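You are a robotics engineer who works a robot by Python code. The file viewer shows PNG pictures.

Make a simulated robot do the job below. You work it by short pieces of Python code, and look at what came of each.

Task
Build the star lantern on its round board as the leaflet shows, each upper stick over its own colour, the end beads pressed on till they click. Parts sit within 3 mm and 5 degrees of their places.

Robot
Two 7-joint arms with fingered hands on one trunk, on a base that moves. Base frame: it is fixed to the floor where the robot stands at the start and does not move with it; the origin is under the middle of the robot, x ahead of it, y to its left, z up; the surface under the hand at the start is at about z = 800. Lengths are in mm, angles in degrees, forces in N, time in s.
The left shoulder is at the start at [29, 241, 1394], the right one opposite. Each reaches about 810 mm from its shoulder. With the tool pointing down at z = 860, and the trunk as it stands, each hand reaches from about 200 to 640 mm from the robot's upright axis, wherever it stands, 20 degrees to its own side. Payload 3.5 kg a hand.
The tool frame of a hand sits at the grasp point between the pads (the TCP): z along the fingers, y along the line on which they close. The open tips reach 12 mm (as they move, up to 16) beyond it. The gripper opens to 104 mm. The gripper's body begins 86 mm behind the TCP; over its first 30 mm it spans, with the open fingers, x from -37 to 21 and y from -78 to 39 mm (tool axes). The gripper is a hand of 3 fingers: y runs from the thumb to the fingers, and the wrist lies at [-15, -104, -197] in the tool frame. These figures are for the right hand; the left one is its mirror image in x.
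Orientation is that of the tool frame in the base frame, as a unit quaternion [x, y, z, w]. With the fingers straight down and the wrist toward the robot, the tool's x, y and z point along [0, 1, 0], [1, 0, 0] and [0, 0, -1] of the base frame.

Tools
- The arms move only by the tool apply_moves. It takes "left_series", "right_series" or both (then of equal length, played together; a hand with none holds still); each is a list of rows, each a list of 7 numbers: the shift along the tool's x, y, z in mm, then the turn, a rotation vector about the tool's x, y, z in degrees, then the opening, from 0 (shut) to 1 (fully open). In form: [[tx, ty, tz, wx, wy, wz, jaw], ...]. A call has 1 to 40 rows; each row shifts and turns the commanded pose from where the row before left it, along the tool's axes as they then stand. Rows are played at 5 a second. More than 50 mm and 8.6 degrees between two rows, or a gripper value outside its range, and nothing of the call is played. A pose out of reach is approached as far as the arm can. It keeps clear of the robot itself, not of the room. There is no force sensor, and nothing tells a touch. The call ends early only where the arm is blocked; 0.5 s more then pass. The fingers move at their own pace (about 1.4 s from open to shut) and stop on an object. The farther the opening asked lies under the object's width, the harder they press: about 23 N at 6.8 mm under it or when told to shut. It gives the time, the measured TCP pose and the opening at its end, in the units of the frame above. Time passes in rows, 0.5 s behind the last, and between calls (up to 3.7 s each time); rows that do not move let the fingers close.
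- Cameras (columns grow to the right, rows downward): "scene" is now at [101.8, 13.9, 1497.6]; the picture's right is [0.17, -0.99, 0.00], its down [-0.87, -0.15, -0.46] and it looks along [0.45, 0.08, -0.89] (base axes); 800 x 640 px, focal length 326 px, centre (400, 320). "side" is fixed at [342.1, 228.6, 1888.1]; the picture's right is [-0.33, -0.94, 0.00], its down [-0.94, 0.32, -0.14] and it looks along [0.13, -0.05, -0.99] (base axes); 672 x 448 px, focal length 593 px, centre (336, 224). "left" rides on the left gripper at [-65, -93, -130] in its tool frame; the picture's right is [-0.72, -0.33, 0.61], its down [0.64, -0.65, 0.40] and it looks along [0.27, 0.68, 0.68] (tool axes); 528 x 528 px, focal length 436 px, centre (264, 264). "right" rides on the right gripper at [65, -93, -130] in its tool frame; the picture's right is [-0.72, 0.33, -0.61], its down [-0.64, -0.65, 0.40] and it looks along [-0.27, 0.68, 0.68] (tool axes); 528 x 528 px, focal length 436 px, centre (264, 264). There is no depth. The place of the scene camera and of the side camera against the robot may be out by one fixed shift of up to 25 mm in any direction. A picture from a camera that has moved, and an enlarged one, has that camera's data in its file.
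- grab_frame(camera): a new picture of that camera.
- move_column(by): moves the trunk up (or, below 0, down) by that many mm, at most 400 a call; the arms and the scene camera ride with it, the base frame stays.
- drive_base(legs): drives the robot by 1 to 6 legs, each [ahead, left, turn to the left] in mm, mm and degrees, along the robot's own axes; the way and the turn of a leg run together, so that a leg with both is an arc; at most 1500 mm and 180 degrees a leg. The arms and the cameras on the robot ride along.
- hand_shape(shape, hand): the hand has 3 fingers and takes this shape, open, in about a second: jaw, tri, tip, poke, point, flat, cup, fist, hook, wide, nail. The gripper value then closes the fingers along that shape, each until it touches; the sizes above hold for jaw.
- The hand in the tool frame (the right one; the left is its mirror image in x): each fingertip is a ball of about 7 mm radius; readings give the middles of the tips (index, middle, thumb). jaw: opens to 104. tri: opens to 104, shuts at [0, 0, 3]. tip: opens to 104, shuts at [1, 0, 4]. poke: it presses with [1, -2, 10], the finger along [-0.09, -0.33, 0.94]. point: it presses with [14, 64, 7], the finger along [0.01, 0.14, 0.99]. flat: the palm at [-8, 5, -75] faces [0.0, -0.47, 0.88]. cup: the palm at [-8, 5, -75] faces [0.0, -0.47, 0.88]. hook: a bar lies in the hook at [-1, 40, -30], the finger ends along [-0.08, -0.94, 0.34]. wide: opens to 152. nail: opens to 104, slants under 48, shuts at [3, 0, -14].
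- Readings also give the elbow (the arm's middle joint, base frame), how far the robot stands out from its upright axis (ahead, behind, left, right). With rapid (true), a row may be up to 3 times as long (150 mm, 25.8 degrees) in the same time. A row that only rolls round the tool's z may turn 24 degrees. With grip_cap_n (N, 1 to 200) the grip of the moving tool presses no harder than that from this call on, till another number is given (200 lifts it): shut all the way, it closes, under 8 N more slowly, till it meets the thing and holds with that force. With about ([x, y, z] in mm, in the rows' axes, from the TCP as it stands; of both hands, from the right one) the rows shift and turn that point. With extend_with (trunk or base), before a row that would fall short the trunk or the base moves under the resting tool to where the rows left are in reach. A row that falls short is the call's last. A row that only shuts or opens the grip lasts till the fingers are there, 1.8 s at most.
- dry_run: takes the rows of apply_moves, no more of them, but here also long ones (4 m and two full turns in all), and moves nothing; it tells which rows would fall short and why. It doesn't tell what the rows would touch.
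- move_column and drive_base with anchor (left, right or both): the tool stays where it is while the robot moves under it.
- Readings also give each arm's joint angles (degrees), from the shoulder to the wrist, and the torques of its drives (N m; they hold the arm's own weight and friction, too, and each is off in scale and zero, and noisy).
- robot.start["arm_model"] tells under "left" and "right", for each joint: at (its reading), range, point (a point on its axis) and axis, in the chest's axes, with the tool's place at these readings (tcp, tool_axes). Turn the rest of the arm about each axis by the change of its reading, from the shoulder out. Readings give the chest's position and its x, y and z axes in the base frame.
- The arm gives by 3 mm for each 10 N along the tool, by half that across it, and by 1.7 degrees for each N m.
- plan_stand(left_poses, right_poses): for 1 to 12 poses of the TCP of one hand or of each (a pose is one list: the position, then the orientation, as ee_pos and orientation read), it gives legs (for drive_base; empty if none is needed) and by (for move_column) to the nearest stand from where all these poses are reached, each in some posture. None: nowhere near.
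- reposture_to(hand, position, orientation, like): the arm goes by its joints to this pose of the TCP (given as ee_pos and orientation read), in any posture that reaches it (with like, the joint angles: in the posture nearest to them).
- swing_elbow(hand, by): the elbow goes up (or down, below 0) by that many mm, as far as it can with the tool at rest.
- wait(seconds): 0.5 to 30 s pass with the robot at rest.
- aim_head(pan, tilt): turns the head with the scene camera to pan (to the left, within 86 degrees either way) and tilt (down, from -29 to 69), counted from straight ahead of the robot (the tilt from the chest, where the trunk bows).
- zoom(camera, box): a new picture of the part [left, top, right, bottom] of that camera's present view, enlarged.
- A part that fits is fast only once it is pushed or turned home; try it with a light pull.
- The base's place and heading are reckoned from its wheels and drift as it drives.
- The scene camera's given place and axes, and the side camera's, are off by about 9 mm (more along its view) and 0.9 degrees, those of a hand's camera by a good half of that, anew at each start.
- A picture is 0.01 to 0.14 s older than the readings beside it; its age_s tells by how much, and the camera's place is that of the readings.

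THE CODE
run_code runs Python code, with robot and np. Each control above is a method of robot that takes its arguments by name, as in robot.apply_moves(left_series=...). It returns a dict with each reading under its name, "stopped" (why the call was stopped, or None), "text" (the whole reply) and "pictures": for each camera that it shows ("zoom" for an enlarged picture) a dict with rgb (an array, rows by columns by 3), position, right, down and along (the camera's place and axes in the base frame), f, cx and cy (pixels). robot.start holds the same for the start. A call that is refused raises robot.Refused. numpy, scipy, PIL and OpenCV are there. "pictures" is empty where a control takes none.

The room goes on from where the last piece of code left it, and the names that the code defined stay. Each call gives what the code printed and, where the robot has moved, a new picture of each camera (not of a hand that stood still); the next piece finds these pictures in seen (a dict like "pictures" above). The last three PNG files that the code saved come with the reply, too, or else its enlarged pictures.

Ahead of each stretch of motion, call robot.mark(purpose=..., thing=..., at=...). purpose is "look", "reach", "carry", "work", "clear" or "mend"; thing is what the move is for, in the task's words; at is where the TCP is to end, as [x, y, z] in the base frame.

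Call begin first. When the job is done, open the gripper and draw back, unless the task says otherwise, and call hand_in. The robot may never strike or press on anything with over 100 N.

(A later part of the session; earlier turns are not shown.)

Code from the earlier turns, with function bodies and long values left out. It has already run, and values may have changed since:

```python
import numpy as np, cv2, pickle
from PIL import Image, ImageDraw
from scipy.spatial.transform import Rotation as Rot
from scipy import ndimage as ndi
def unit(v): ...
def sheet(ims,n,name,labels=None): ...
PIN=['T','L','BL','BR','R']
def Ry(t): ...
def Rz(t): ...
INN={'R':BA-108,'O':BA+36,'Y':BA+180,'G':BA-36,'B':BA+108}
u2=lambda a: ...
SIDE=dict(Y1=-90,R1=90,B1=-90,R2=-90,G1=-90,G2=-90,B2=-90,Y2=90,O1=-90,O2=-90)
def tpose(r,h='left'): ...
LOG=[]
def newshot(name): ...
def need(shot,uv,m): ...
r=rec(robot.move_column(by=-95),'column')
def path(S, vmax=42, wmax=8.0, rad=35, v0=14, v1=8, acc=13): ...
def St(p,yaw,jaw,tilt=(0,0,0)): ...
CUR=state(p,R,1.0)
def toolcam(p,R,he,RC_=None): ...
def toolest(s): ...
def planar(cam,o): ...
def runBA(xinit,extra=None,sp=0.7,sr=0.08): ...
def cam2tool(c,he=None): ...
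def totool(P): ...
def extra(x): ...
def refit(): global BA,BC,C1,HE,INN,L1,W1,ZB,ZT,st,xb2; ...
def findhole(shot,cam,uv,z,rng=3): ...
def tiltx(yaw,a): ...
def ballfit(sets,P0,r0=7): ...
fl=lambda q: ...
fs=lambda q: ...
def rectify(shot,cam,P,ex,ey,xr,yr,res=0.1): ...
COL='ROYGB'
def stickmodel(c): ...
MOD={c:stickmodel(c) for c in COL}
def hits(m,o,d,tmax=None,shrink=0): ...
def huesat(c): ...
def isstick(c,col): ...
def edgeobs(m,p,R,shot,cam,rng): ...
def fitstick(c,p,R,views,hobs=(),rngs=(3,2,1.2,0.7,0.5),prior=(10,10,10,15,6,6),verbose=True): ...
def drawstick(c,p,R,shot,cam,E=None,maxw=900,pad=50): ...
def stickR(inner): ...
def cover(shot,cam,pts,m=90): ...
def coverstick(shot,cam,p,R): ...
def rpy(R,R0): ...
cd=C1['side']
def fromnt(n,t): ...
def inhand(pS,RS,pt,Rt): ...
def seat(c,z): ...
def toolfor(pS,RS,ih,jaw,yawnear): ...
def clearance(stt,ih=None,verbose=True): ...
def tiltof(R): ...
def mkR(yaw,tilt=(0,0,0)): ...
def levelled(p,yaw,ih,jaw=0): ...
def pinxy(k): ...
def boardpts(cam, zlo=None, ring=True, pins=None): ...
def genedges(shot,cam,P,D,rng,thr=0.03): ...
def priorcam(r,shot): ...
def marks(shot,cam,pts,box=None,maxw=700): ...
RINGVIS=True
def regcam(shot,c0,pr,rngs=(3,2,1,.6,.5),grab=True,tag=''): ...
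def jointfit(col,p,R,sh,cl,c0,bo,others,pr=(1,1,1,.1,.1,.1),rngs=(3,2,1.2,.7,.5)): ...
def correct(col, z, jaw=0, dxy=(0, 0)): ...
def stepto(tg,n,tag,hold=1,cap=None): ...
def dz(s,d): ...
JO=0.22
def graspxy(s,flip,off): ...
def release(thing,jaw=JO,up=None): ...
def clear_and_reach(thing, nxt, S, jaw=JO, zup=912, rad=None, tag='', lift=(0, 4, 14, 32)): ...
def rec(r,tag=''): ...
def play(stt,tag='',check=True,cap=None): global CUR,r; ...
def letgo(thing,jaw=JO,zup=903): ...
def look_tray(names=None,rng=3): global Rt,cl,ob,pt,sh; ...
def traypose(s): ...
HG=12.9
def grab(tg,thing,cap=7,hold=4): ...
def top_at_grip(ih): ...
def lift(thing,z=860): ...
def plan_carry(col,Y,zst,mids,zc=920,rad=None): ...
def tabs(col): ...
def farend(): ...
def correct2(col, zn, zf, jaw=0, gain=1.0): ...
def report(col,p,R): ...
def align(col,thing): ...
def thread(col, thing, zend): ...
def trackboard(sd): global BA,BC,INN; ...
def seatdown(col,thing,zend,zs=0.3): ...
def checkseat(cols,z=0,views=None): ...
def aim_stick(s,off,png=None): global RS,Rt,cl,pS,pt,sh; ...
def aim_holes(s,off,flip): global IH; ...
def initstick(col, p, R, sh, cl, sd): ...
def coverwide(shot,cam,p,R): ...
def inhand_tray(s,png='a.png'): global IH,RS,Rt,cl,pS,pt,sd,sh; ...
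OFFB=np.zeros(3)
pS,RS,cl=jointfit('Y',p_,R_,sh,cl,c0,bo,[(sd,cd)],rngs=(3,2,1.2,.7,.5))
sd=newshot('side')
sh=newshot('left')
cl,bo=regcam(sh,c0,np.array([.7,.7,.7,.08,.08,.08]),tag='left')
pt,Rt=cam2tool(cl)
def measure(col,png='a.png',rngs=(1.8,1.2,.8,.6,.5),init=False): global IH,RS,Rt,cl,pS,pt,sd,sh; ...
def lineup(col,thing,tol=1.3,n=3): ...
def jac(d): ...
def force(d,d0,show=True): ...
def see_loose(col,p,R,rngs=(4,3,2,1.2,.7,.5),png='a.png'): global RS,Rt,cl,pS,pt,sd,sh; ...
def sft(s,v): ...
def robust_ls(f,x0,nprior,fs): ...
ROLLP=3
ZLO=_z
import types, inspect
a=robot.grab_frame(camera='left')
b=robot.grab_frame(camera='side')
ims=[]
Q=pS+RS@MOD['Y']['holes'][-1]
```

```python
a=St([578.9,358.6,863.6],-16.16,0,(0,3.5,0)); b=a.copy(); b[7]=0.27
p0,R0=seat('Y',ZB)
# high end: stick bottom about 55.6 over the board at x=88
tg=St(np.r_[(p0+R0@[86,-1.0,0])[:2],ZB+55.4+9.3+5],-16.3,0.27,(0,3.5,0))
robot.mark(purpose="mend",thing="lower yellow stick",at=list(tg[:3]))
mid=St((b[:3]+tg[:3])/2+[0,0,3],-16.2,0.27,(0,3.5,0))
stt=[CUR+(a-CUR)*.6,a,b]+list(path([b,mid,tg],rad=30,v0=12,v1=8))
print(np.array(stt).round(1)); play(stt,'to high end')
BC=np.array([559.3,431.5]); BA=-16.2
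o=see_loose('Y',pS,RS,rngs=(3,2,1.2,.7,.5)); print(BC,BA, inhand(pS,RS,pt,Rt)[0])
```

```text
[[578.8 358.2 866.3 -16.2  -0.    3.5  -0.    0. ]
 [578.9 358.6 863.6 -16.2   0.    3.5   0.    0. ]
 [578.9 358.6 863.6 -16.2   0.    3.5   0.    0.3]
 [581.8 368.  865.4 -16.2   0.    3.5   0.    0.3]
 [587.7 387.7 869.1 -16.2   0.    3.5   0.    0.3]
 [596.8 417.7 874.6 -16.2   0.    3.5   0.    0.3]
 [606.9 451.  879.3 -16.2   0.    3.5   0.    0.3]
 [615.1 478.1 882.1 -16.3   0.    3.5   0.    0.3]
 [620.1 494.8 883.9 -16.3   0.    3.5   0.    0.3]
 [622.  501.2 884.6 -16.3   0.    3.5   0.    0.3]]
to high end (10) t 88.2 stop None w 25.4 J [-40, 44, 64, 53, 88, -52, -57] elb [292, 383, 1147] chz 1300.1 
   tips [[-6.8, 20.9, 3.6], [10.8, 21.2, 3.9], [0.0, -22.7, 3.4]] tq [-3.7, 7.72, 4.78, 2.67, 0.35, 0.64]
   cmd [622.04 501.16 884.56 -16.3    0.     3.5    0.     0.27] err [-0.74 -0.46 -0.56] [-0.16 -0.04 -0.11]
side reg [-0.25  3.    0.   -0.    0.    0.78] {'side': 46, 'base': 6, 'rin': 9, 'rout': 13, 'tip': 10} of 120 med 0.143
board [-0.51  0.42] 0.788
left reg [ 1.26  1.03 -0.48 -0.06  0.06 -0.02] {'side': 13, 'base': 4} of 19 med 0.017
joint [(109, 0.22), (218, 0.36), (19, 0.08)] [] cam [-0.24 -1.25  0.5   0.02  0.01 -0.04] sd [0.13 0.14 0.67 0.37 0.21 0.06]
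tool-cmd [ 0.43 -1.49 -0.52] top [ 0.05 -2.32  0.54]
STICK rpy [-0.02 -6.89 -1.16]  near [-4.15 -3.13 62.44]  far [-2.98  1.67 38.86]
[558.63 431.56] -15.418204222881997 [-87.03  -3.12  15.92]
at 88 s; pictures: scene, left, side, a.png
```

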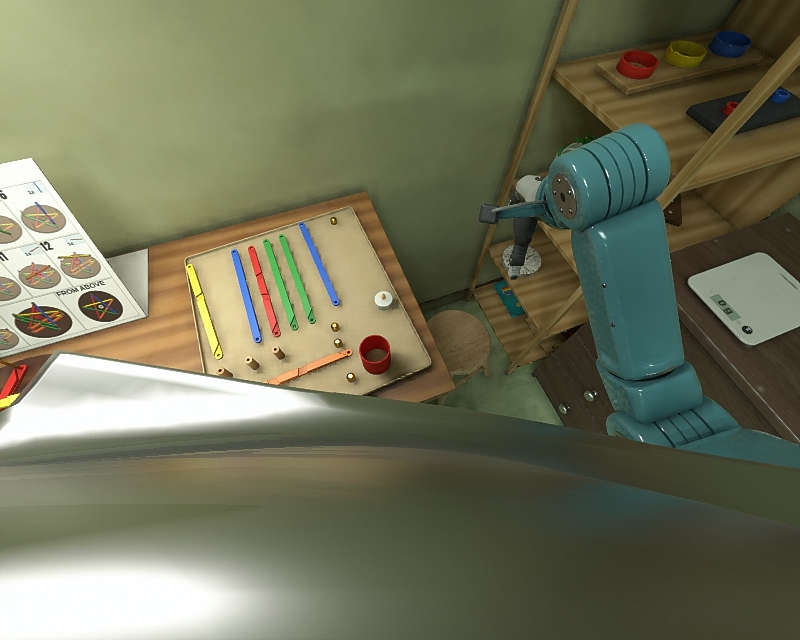

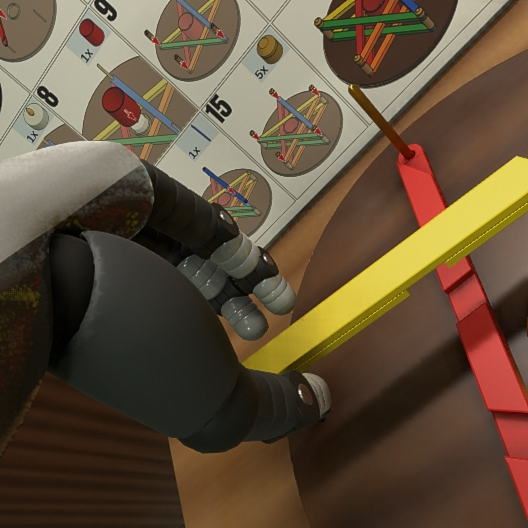

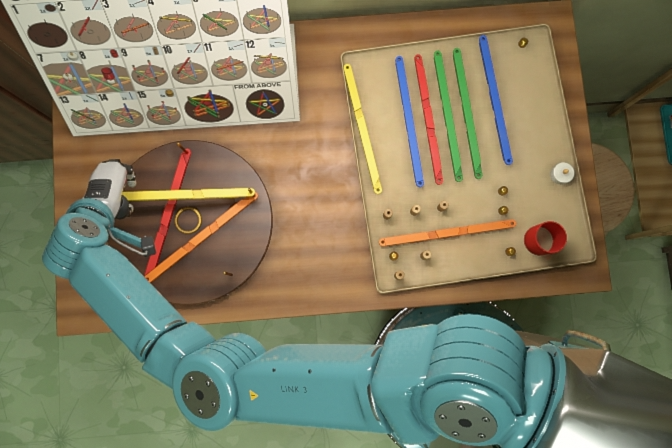

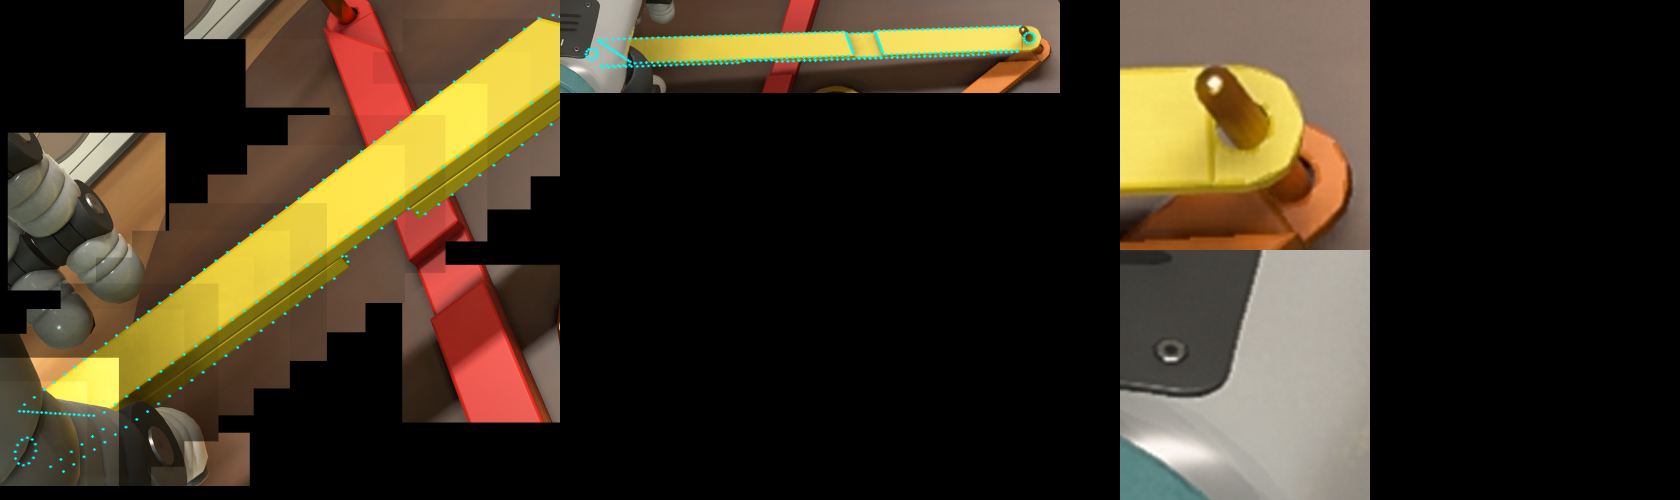

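```python
def setboard(c,a):
    global BC,BA,INN
    BC=np.array(c,float); BA=float(a); INN={'R':BA-108,'O':BA+36,'Y':BA+180,'G':BA-36,'B':BA+108}
def brassmask(img):
    h,s,v=huesat(img); return ((h>18)&(h<52)&(s>0.62)&(v>0.05))
def trackboard(sd,wide=False,verbose=True):
    P,D,L=boardpts(cd,ZLO,RINGVIS)
    for Q in P[::3]: need(sd,cd.proj(Q),45)
    B0,A0=BC.copy(),BA
    def mv(P,x,vec=False):
        R=Rz(np.radians(np.array(x[2]))); o=np.r_[B0,0]
        return P@R.T if vec else (P-o)@R.T+o+[x[0],x[1],0]
    starts=[np.zeros(3)]
    if wide:
        uv=cd.proj(P); tv=cd.proj(P+D*.5)-uv; nv=unit(np.stack([-tv[:,1],tv[:,0]],1))
        l,t=(uv.min(0)-60).astype(int); r_,b=(uv.max(0)+60).astype(int); im=np.sqrt(sd.img[t:b,l:r_].astype(np.float32)+4)
        gx=ndi.gaussian_filter(im,(1,1,0),order=(0,1,0)); gy=ndi.gaussian_filter(im,(1,1,0),order=(1,0,0)); res_=[]
        for a in np.arange(-2.5,2.51,.15):
            for x in np.arange(-5,5.1,.35):
                ys=np.arange(-5,5.1,.35); U=cd.proj(mv(P,[x,0,a])[None]+ys[:,None,None]*np.array([0,1.,0]))-[l,t]; i,j=U[...,1].astype(int),U[...,0].astype(int)
                g=np.minimum(np.linalg.norm(gx[i,j]*nv[:,:1]+gy[i,j]*nv[:,1:],axis=2),0.9).mean(1); k=g.argmax(); res_.append((g[k],x,ys[k],a))
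        res_.sort(reverse=True); starts=[np.array(res_[0][1:])]; print('coarse',np.round(res_[0],2))
    x=starts[0]
    for rng in ((1,.7,.5) if wide else (1.5,1,.6,.5)):
        idx,uv,nv,sg=genedges(sd,cd,mv(P,x),mv(D,x,True),rng)
        s=robust_ls(lambda y:np.r_[((cd.proj(mv(P[idx],y))-uv)*nv).sum(1)/sg/2,(y-starts[0])/[2,2,1]],x,3,max(.7,rng*1.4)); x=s.x
    e=np.abs(s.fun[:-3])*0.3; setboard(B0+x[:2],A0+x[2])
    if verbose: print('board',BC,round(BA,2),'moved',x,'inl',int((e<.2).sum()),'of',len(idx),'med',np.median(e).round(3))
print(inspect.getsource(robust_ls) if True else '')
```

```text
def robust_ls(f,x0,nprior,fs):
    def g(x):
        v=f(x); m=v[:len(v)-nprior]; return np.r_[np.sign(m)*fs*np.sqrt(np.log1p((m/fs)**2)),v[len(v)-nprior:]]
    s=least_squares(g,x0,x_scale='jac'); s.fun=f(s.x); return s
at 88 s; pictures: none, as the robot has not moved
```

```python
setboard([559.3,431.5],-16.2)
sd=newshot('side'); sd.fill(robot,(600,800,1700,1800))
trackboard(sd,wide=True)
P,D,L=boardpts(cd,ZLO,RINGVIS)
sheet([sd.crop(cd.proj(np.r_[pinxy(k),ZB+33]),70,2.5,cd.proj(P)) for k in PIN]+[sd.crop(cd.proj(np.r_[BC,ZB+6]),90,1.94,cd.proj(P))],3,'b.png')
checkseat('RO')
```

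```text
coarse [ 0.66  0.25 -2.55 -0.4 ]
board [559.43 429.01] -16.63 moved [ 0.13 -2.49 -0.43] inl 168 of 193 med 0.107
R 251 [array([-0.2 ,  0.3 ,  0.01]), array([-0.2 ,  0.48,  0.  ])]
O 261 [array([ 0.48, -0.7 ,  0.01]), array([ 0.48, -0.23,  0.01])]
at 88 s; pictures: b.png
```

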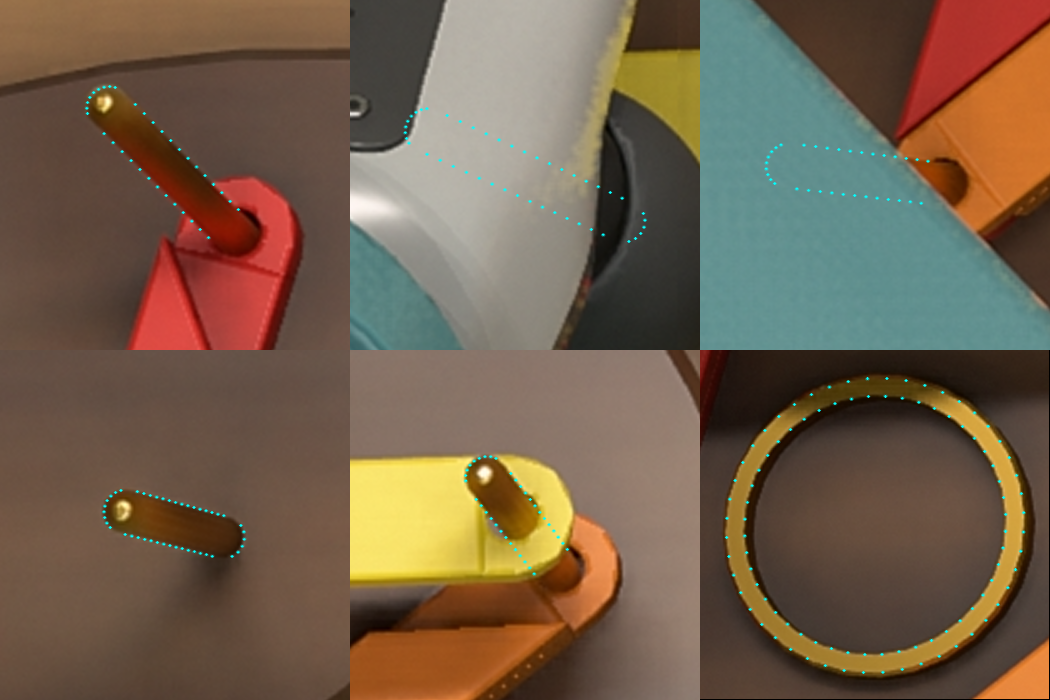

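```python
o=see_loose('Y',pS,RS,rngs=(2,1.2,.7,.5)); print(BC,BA, inhand(pS,RS,pt,Rt)[0]); print(RS.T@(pt-pS))
```

```text
board [559.45 429.05] -16.61 moved [0.02 0.04 0.01] inl 165 of 195 med 0.111
left reg [-0.01  0.02 -0.48 -0.    0.02 -0.03] {'tip': 8, 'side': 26, 'base': 3} of 39 med 0.03
joint [(109, 0.27), (210, 0.33), (39, 0.25)] [] cam [ 0.18 -0.79  1.26 -0.01  0.04 -0.02] sd [0.13 0.08 0.34 0.36 0.19 0.06]
tool-cmd [ 0.5  -1.24 -1.53] top [ 0.07 -2.11  0.86]
STICK rpy [-0.04 -6.96  0.06]  near [-0.81  0.57 61.15]  far [ 0.34  0.33 37.29]
[559.45 429.05] -16.61437753389826 [-86.98  -2.83  16.33]
[87.85 -2.11 10.86]
at 88 s; pictures: a.png
```

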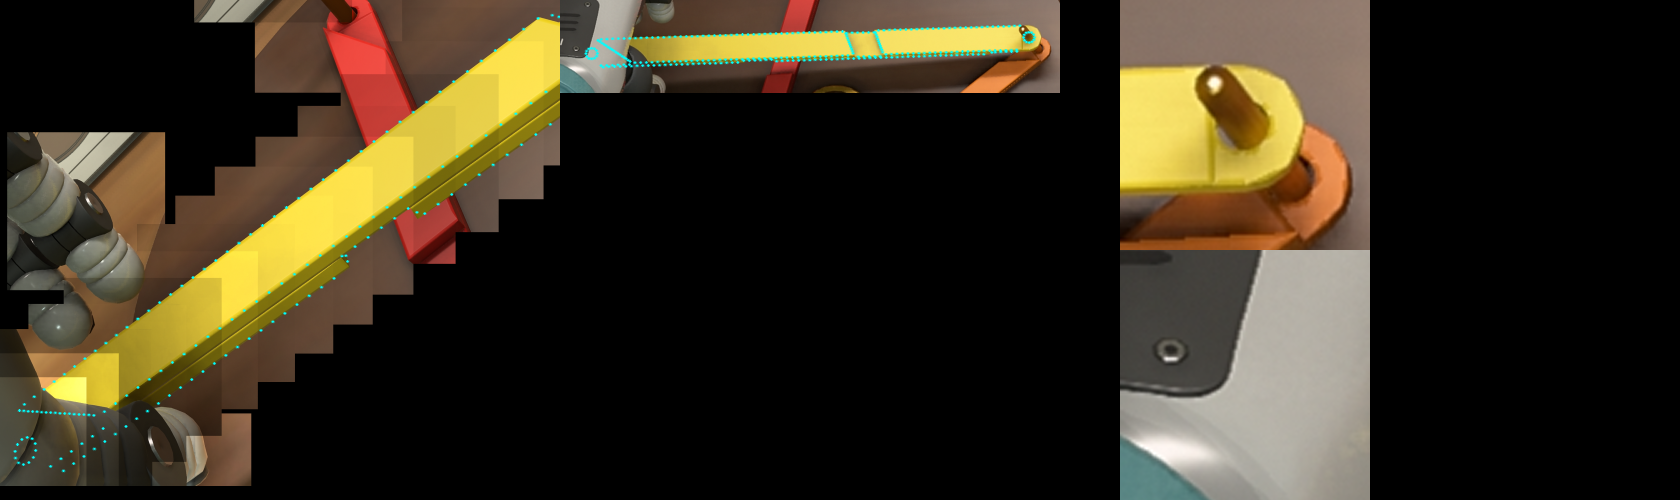

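```python
ex,ey=RS[:,0].copy(),RS[:,1].copy(); ex[2]=0
g=sft(CUR,ey*0.9+[0,0,-1.3]); c=g.copy(); c[7]=0
robot.mark(purpose="mend",thing="lower yellow stick",at=list(g[:3]))
play([g,c,c,c],'pinch high',check=False,cap=23); k0=len(LOG)-1; N0=CUR.copy()
t1=sft(N0,ey*3.5+ex*1.0+[0,0,-10])
stepto(t1,4,'press',hold=3); force(LOG[-1],LOG[k0]); 
o=see_loose('Y',pS,RS,rngs=(4,3,2,1.2,.7,.5)); print(RS.T@(pt-pS))
```

```text
pinch high (4) t 89.7 stop None w 6.5 J [-40, 44, 64, 53, 88, -52, -57] elb [293, 384, 1148] chz 1300.0 
   tips [[-2.4, 10.1, 4.6], [10.2, 10.4, 3.0], [1.0, -11.6, 2.7]] tq [-3.64, 7.37, 5.07, 1.82, 0.09, 0.98]
   cmd [621.18 501.42 883.26 -16.3    0.     3.5    0.     0.  ] err [-0.58 -2.62 -1.26] [-0.06  0.03 -0.2 ]
press (7) t 91.5 stop None w 6.5 J [-39, 44, 64, 52, 88, -52, -59] elb [295, 385, 1143] chz 1300.3 
   tips [[-1.9, 11.0, 4.0], [10.2, 10.4, 3.0], [2.0, -12.7, 3.6]] tq [-4.6, 4.33, 2.0, -0.66, -1.04, 0.16]
   cmd [618.11 503.37 873.25 -16.3    0.     3.5    0.     0.  ] err [ 2.59 -4.27  5.35] [-0.36  0.24 -0.21]
force on hand [ 2.37 -0.79  8.27] sd [0.99 0.48 1.44] res [ 0.21  1.42 -0.5  -0.13 -0.16 -0.09  0.  ]
board [559.45 429.05] -16.62 moved [ 0. -0. -0.] inl 165 of 190 med 0.116
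left reg [ 0.    0.45  0.16 -0.03  0.   -0.05] {'rout': 2, 'tip': 9, 'side': 36, 'base': 6} of 57 med 0.048
joint [(108, 0.49), (204, 0.34), (57, 0.24)] [] cam [-0.09  0.12  0.32 -0.09  0.03 -0.04] sd [0.11 0.08 0.26 0.37 0.19 0.06]
tool-cmd [ 3.02 -3.49  4.58] top [-0.12 -0.38 -2.47]
STICK rpy [ 0.93 -6.55  0.06]  near [-0.47  0.34 59.18]  far [ 0.52  0.24 37.02]
[86.62 -0.43  7.53]
at 91 s; pictures: scene, left, side, a.png
```

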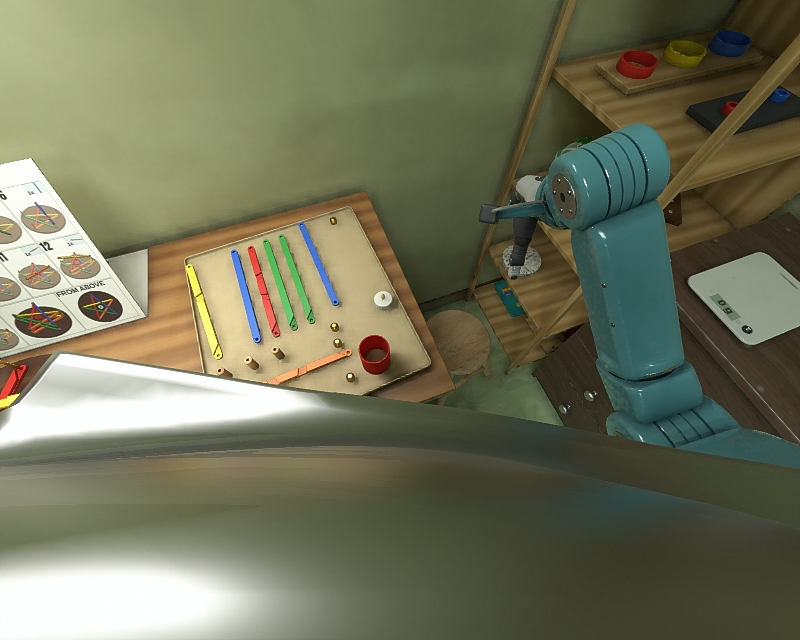

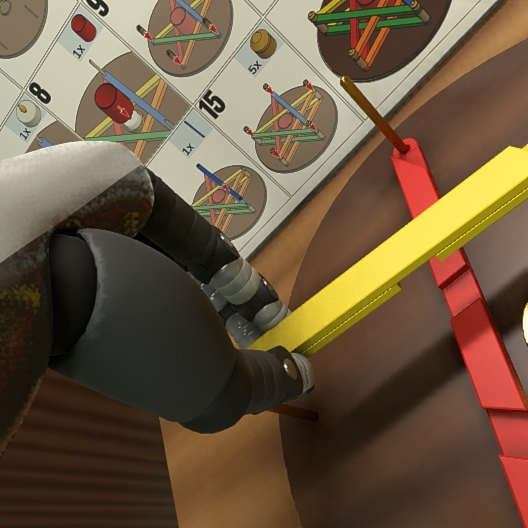

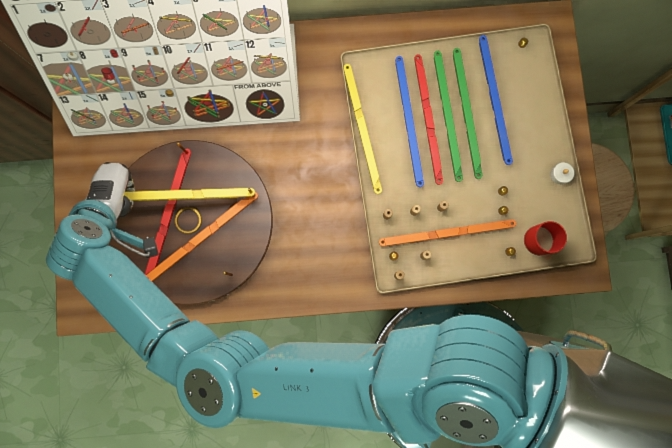

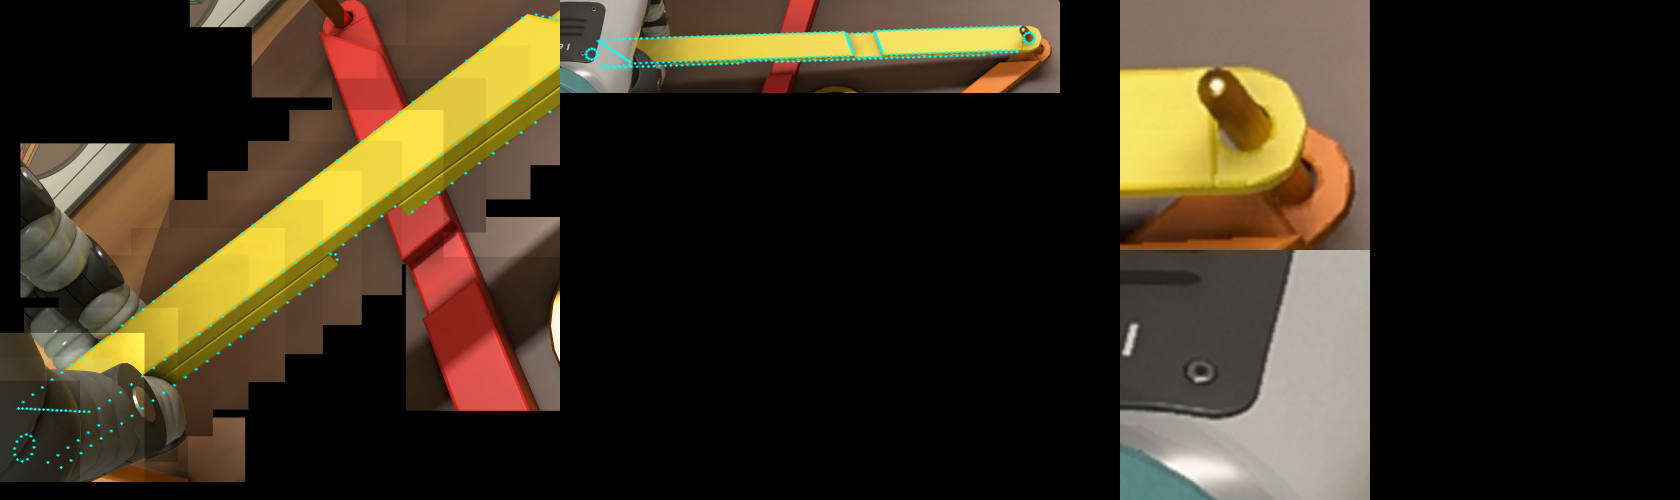

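```python
t2=sft(N0,ey*4.5+ex*1.0+[0,0,-19])
robot.mark(purpose="mend",thing="lower yellow stick",at=list(t2[:3]))
stt=[]
for w,ro in zip((.3,.55,.75,.9,1,1,1,1),(-3,-6,-2,3,6,2,0,0)):
    s=CUR+(t2-CUR)*w; s[4]=ro; stt.append(s)
play(stt,'press+rock',check=False); force(LOG[-1],LOG[k0]); 
pt_,Rt_=tpose(r); print(pt_-pt)
o=see_loose('Y',pS,RS,rngs=(4,3,2,1.2,.7,.5)); print(RS.T@(pt-pS))
```

```text
press+rock (8) t 94.2 stop None w 2.1 J [-37, 44, 63, 49, 88, -52, -61] elb [297, 376, 1141] chz 1301.3 
   tips [[-7.9, 3.5, 4.2], [10.9, 3.0, 0.8], [-0.3, -3.2, 0.1]] tq [-3.78, 8.55, 5.23, 3.44, 0.61, 0.4]
   cmd [617.15 503.66 864.25 -16.3    0.     3.5    0.     0.  ] err [-1.75 -0.86 -0.35] [ 0.08 -0.15 -0.36]
force on hand [ 2.37  2.87 -5.08] sd [0.98 0.48 1.44] res [-0.39  0.16 -0.4   0.58 -0.03 -0.04 -0.07]
[ -5.72   2.92 -13.93]
board [557.55 428.89] -16.51 moved [-1.91 -0.16  0.11] inl 92 of 164 med 0.179
left reg [ 0.43  0.56  1.83 -0.07 -0.01 -0.05] {'rin': 0, 'rout': 3, 'tip': 6, 'side': 15} of 48 med 0.196
joint [(110, 0.27), (205, 0.36), (48, 0.87)] [] cam [ 0.36  0.35  1.81 -0.11  0.   -0.03] sd [0.11 0.1  0.25 0.34 0.16 0.07]
tool-cmd [ 0.07 -0.19 -2.02] top [ -2.28   1.56 -24.96]
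STICK rpy [ 6.75 -8.64  0.82]  near [-2.62  2.34 66.92]  far [-0.65  0.48 36.  ]
[ 88.45  -1.36 -15.08]
at 94 s; pictures: scene, left, side, a.png
```

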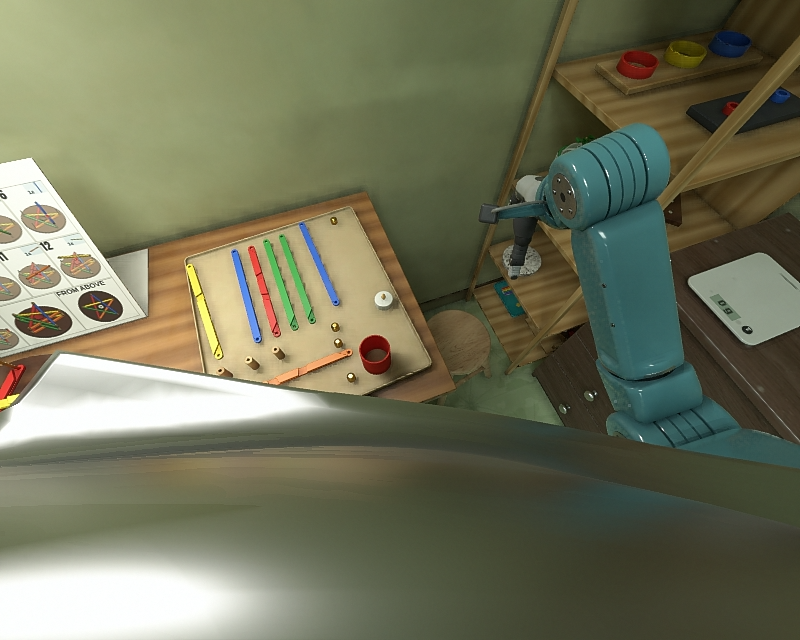

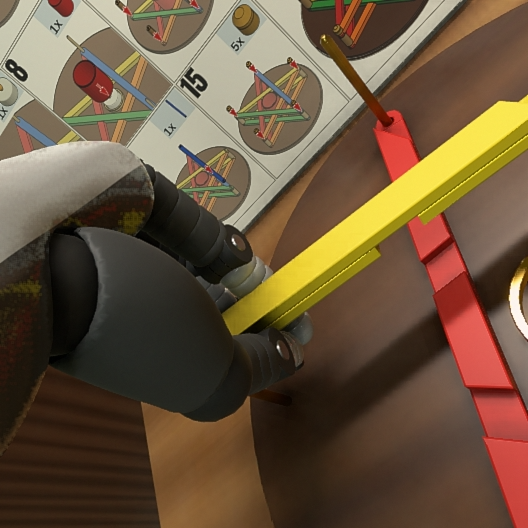

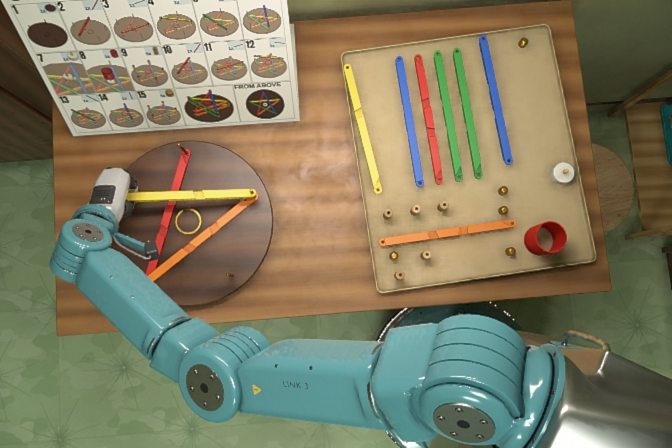

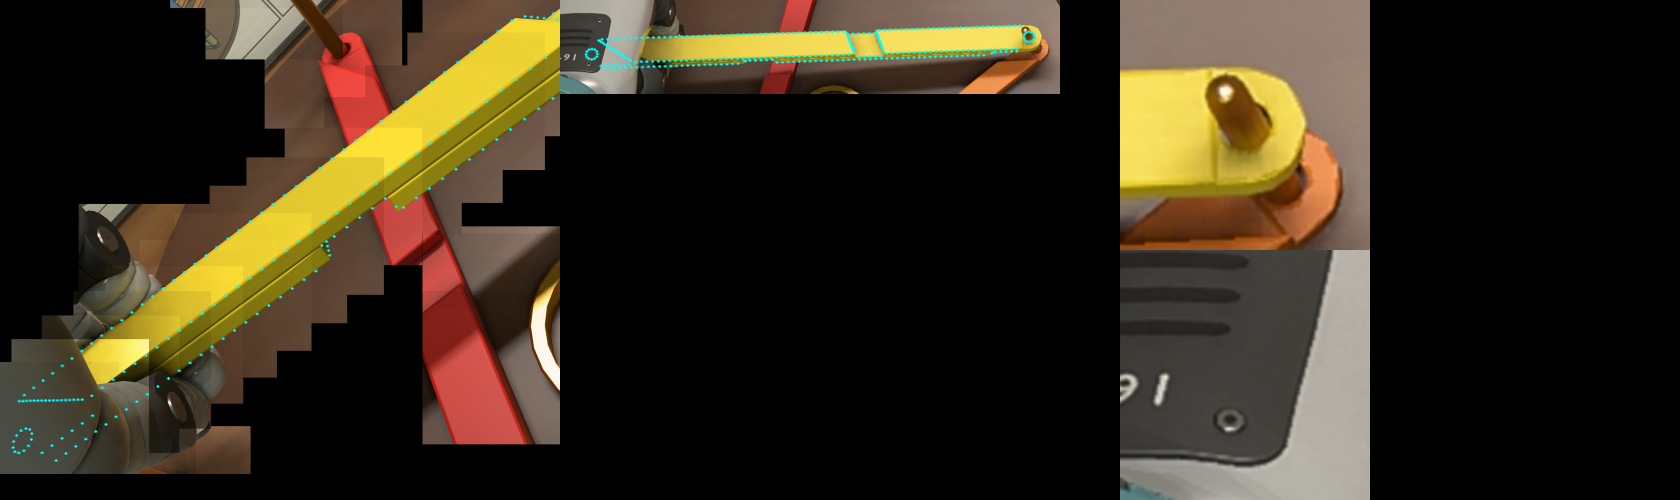

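```python
a=St([619.8,502.0,855.5],-16.3,0,(0,3.5,0)); b=a.copy(); b[7]=0.3
top=St([621.8,504.5,897.5],-16.3,0.3,(0,0,0)); c=top.copy(); c[7]=0
robot.mark(purpose="mend",thing="lower yellow stick",at=list(top[:3]))
stt=[CUR+(a-CUR)*w for w in (.35,.7,1)]+[b]+[b+(top-b)*w for w in (.15,.45,.8,1)]+[c]
play(stt,'unhook',check=False,cap=23)
sd=newshot('side'); sd.fill(robot,(600,800,1700,1800)); trackboard(sd,wide=True)
p_,R_=seat('Y',ZB+45); R_=R_@Rot.from_rotvec([0,-6.8,0],degrees=True).as_matrix()
o=see_loose('Y',p_,R_,rngs=(4,3,2,1.2,.7,.5)); print(RS.T@(pt-pS))
```

```text
unhook (9) t 99.4 stop None w 0.0 J [-39, 47, 67, 48, 90, -58, -59] elb [306, 391, 1156] chz 1301.3 
   tips [[-6.4, 4.6, 3.5], [10.6, 1.3, 2.9], [0.8, -0.2, 0.6]] tq [-2.88, 8.12, 4.07, 2.26, 0.58, 0.32]
   cmd [621.8 504.5 897.5 -16.3   0.    0.    0.    0. ] err [-0.6 -0.1  0.5] [ 0.16 -0.02 -0.04]
coarse [ 0.75 -0.1  -1.85 -0.7 ]
board [557.42 426.95] -17.27 moved [-0.12 -1.95 -0.76] inl 189 of 229 med 0.121
board [557.41 426.92] -17.27 moved [-0.01 -0.03 -0.01] inl 186 of 226 med 0.119
left reg [-0.76  0.34 -0.63 -0.08 -0.06 -0.15] {'tip': 16, 'side': 47, 'base': 6} of 79 med 0.087
joint [(116, 0.48), (212, 0.35), (79, 0.39)] [] cam [-0.79  0.13 -0.49 -0.12 -0.05 -0.14] sd [0.12 0.12 0.32 0.38 0.22 0.08]
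tool-cmd [-0.38  0.07  0.41] top [ 1.73  0.67 15.54]
STICK rpy [ 6.52 -6.24  0.38]  near [-0.76  1.15 60.06]  far [ 0.12  0.5  39.12]
[96.56  2.34 25.47]
at 99 s; pictures: scene, left, side, a.png
```

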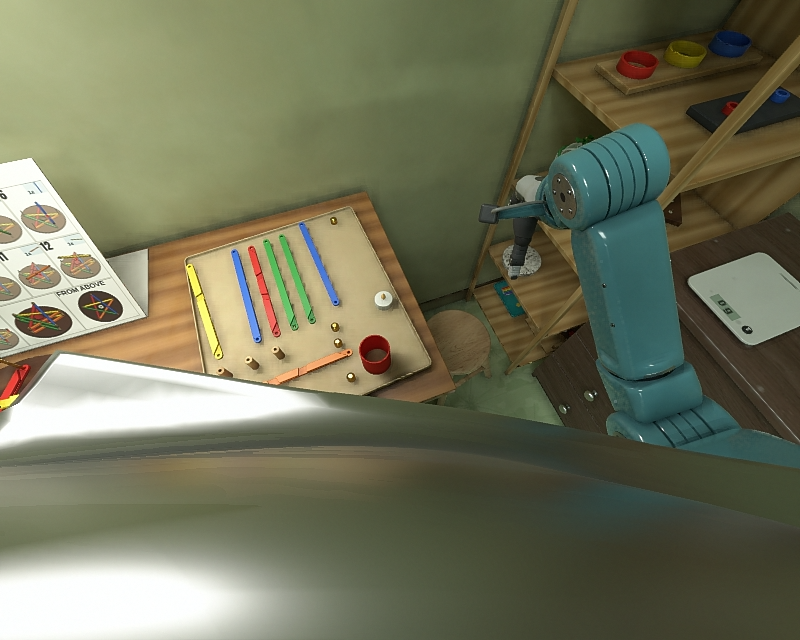

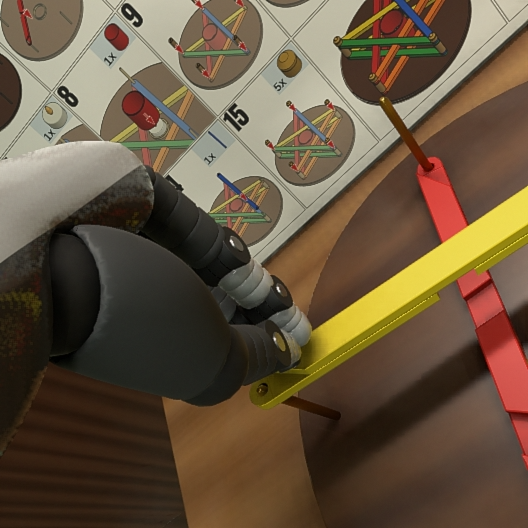

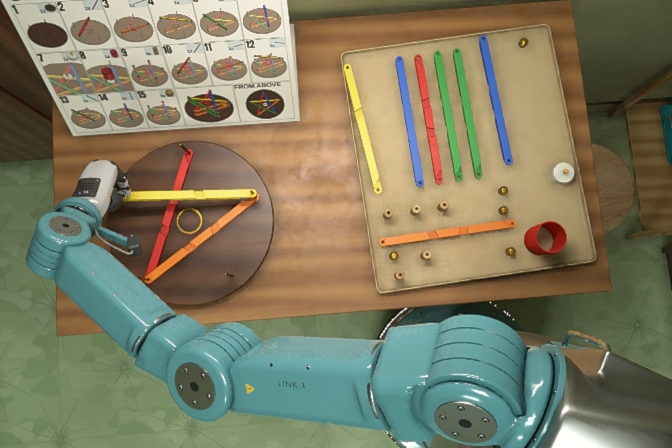

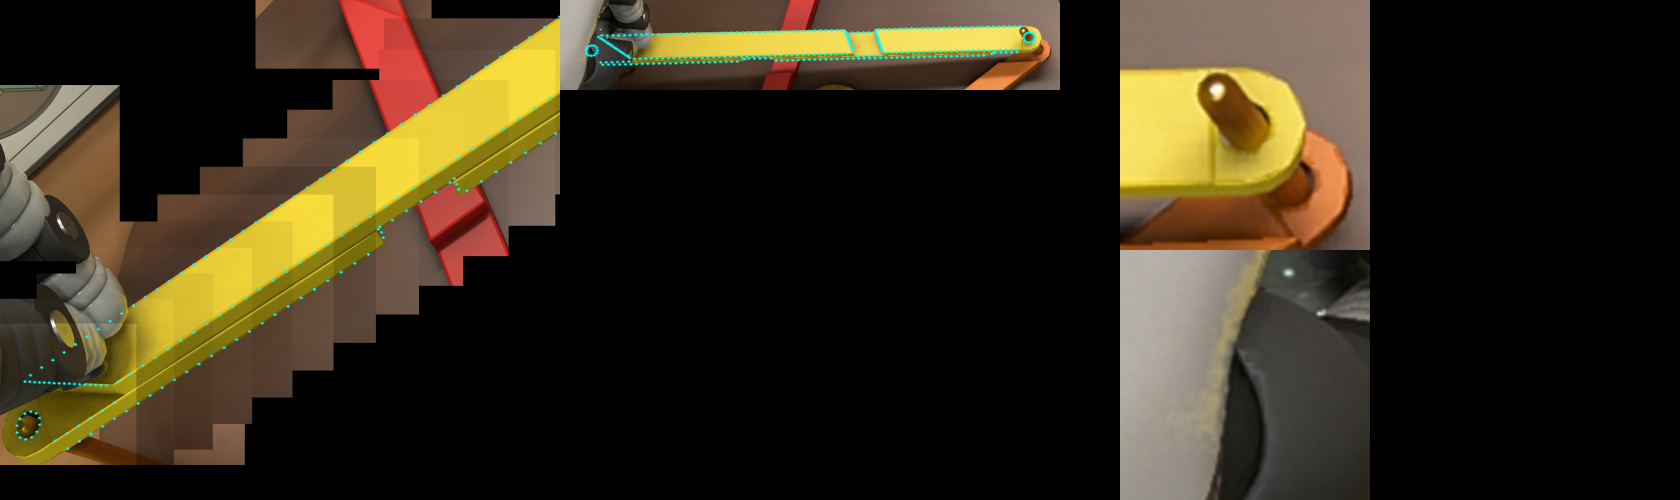

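```python
Q=pS+RS@MOD['Y']['holes'][1]; u=cl.proj(Q); sh.tile(robot,*u)
a_=np.linspace(0,2*np.pi,24,endpoint=False); cc=np.stack([np.cos(a_),np.sin(a_),0*a_],1)
mk=np.r_[np.r_[pinxy('L'),ZB+63]+2.46*cc,np.r_[pinxy('L'),ZB+66]+0.9*cc[::2]]
sheet([sh.crop(u,130,3),sh.crop(u,130,3,cl.proj(mk))],2,'b.png')
print(R_.T@(cl.pos-Q))
```

```text
[-69.44  90.29 155.03]
at 99 s; pictures: b.png
```

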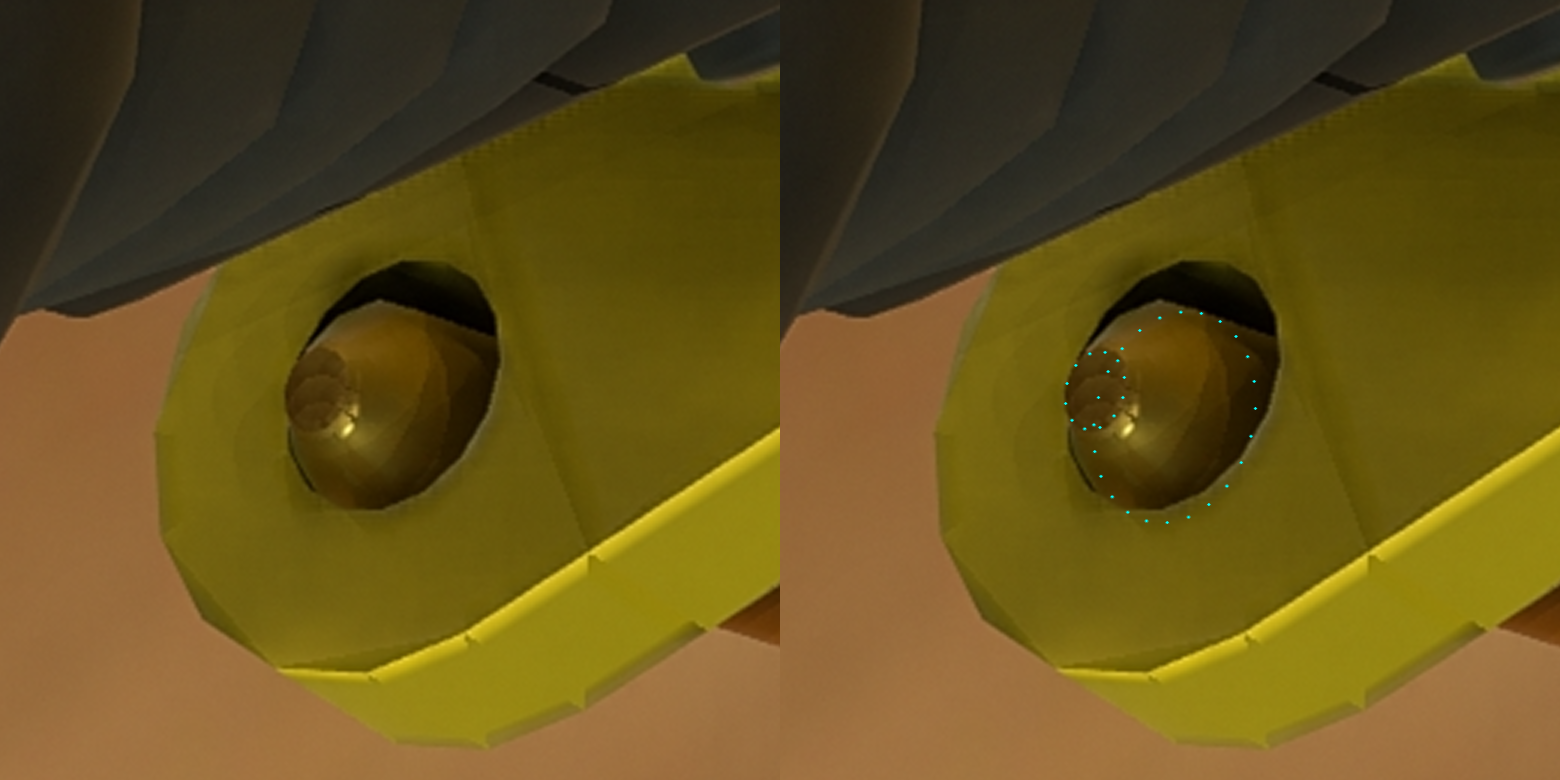

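```python
p0,R0=seat('Y',ZB); ex,ey=R0[:,0],R0[:,1]
a=sft(CUR,-ex*6.5+ey*1.8+[0,0,-3]); t=sft(a,[0,0,-18]); k0=len(LOG)-1; pt0=pt.copy()
robot.mark(purpose="mend",thing="lower yellow stick",at=list(t[:3]))
play([CUR+(a-CUR)*.7,a]+[dz(a,-d) for d in (4,8,12,15.5,18,18,18)],'press top',check=False,cap=200); force(LOG[-1],LOG[k0])
sd=newshot('side'); trackboard(sd); sh=newshot('left'); c0=priorcam(r,sh); cl,bo=regcam(sh,c0,np.array([.7,.7,.7,.08,.08,.08]),tag='left'); pt,Rt=cam2tool(cl); print(pt-pt0)
```

```text
press top (9) t 101.3 stop None w 0.0 J [-36, 46, 65, 46, 89, -56, -61] elb [304, 379, 1148] chz 1301.3 
   tips [[-6.4, 4.6, 3.5], [10.5, 2.3, 2.0], [0.8, -0.2, 0.6]] tq [-3.59, 8.21, 4.04, 2.81, 0.48, 0.41]
   cmd [618.15 498.83 876.5  -16.3    0.     0.     0.     0.  ] err [ 1.65 -0.33 -0.2 ] [ 0.09  0.07 -0.04]
force on hand [ 0.47 -0.33 -1.09] sd [0.94 0.51 1.42] res [-0.5  -0.13 -0.28  0.53 -0.09  0.07  0.07]
board [557.39 426.92] -17.27 moved [-0.02  0.01  0.  ] inl 177 of 200 med 0.117
left reg [-0.44  0.38 -1.22 -0.05 -0.01 -0.03] {'rout': 6, 'tip': 5, 'side': 48, 'base': 3} of 71 med 0.067
[ -2.53  -4.99 -20.98]
at 101 s; pictures: scene, left, side, 1904_zoom.png, 1905_zoom.png, 1906_zoom.png
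```

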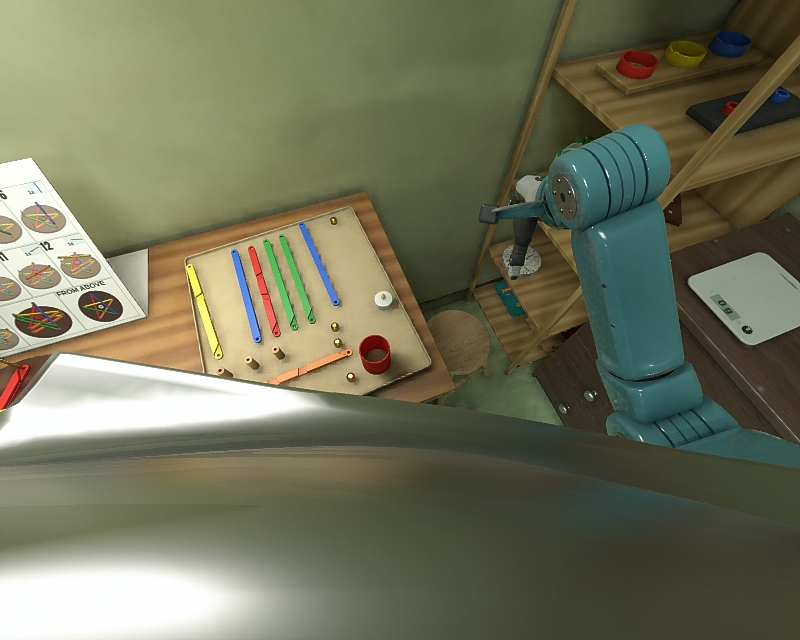

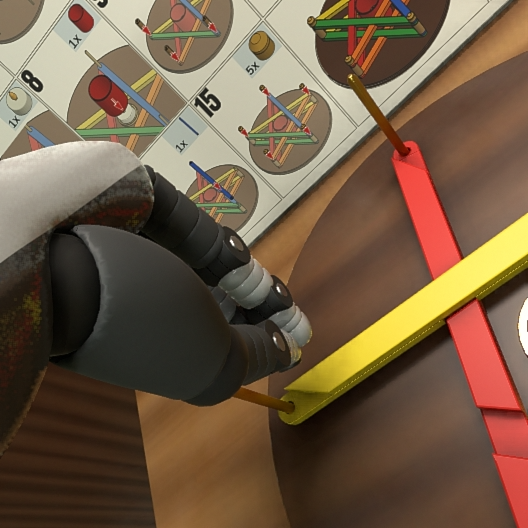

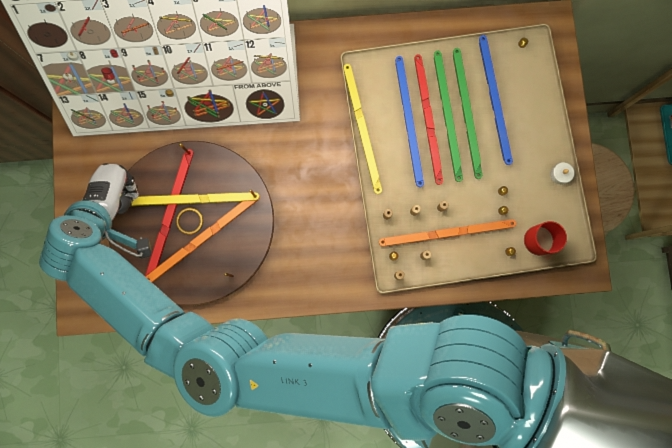

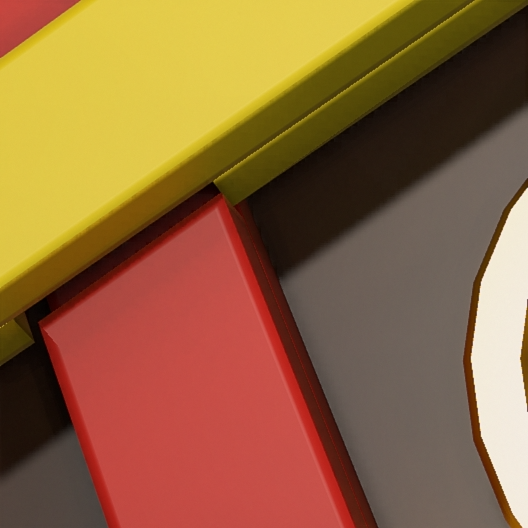

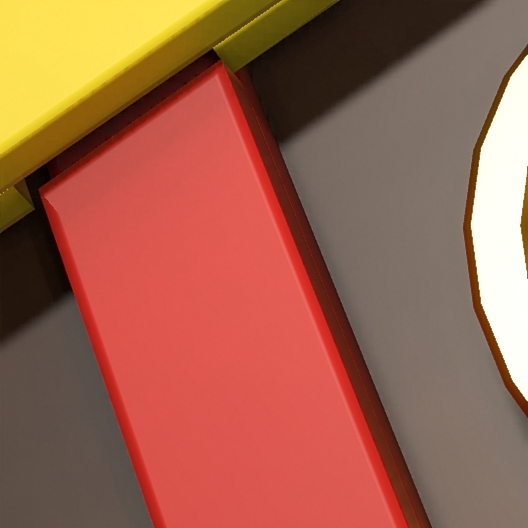

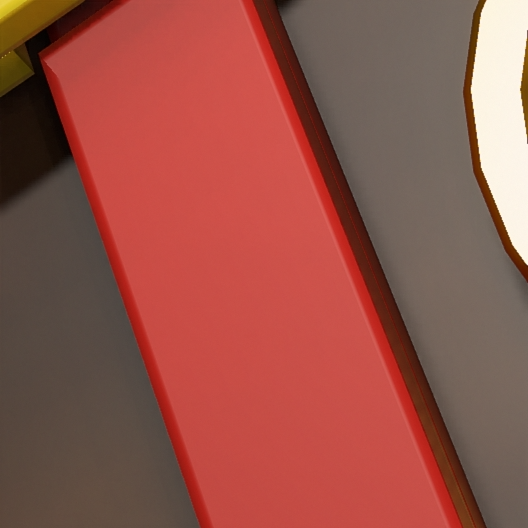

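```python
p_,R_=seat('Y',ZB+7)
o=see_loose('Y',p_,R_,rngs=(4,3,2,1.2,.7,.5)); print(RS.T@(pt-pS))
checkseat('RO',views=[(sd,cd)])
X=np.r_[BC-38.627*u2(INN['Y']),ZB+10]+28.06*R_[:,0]
u=cl.proj(X); sh.tile(robot,*u)
sheet([sh.crop(u,260,1.5),sd.crop(cd.proj(X),65,6)],2,'b.png')
```

```text
board [557.39 426.94] -17.26 moved [-0.    0.01  0.01] inl 179 of 198 med 0.118
left reg [-0.42  0.43 -1.18 -0.04 -0.01 -0.05] {'rout': 6, 'tip': 5, 'side': 48, 'base': 3} of 70 med 0.069
joint [(108, 0.83), (197, 0.55), (70, 0.43)] [] cam [-0.44  0.32 -1.1  -0.05 -0.01 -0.04] sd [0.14 0.09 0.33 0.48 0.23 0.07]
tool-cmd [0.84 0.72 0.36] top [ 1.73  0.49 40.38]
STICK rpy [ 0.81 -2.55  0.4 ]  near [-0.41  1.3  12.91]  far [-0.39 -0.35  7.31]
[90.26  0.97 50.41]
R 258 [array([-0.2 ,  0.54,  0.01]), array([-0.2 ,  0.39,  0.  ])]
O 263 [array([ 0.42, -0.66,  0.01]), array([ 0.42, -0.29,  0.  ])]
at 101 s; pictures: a.png, b.png
```

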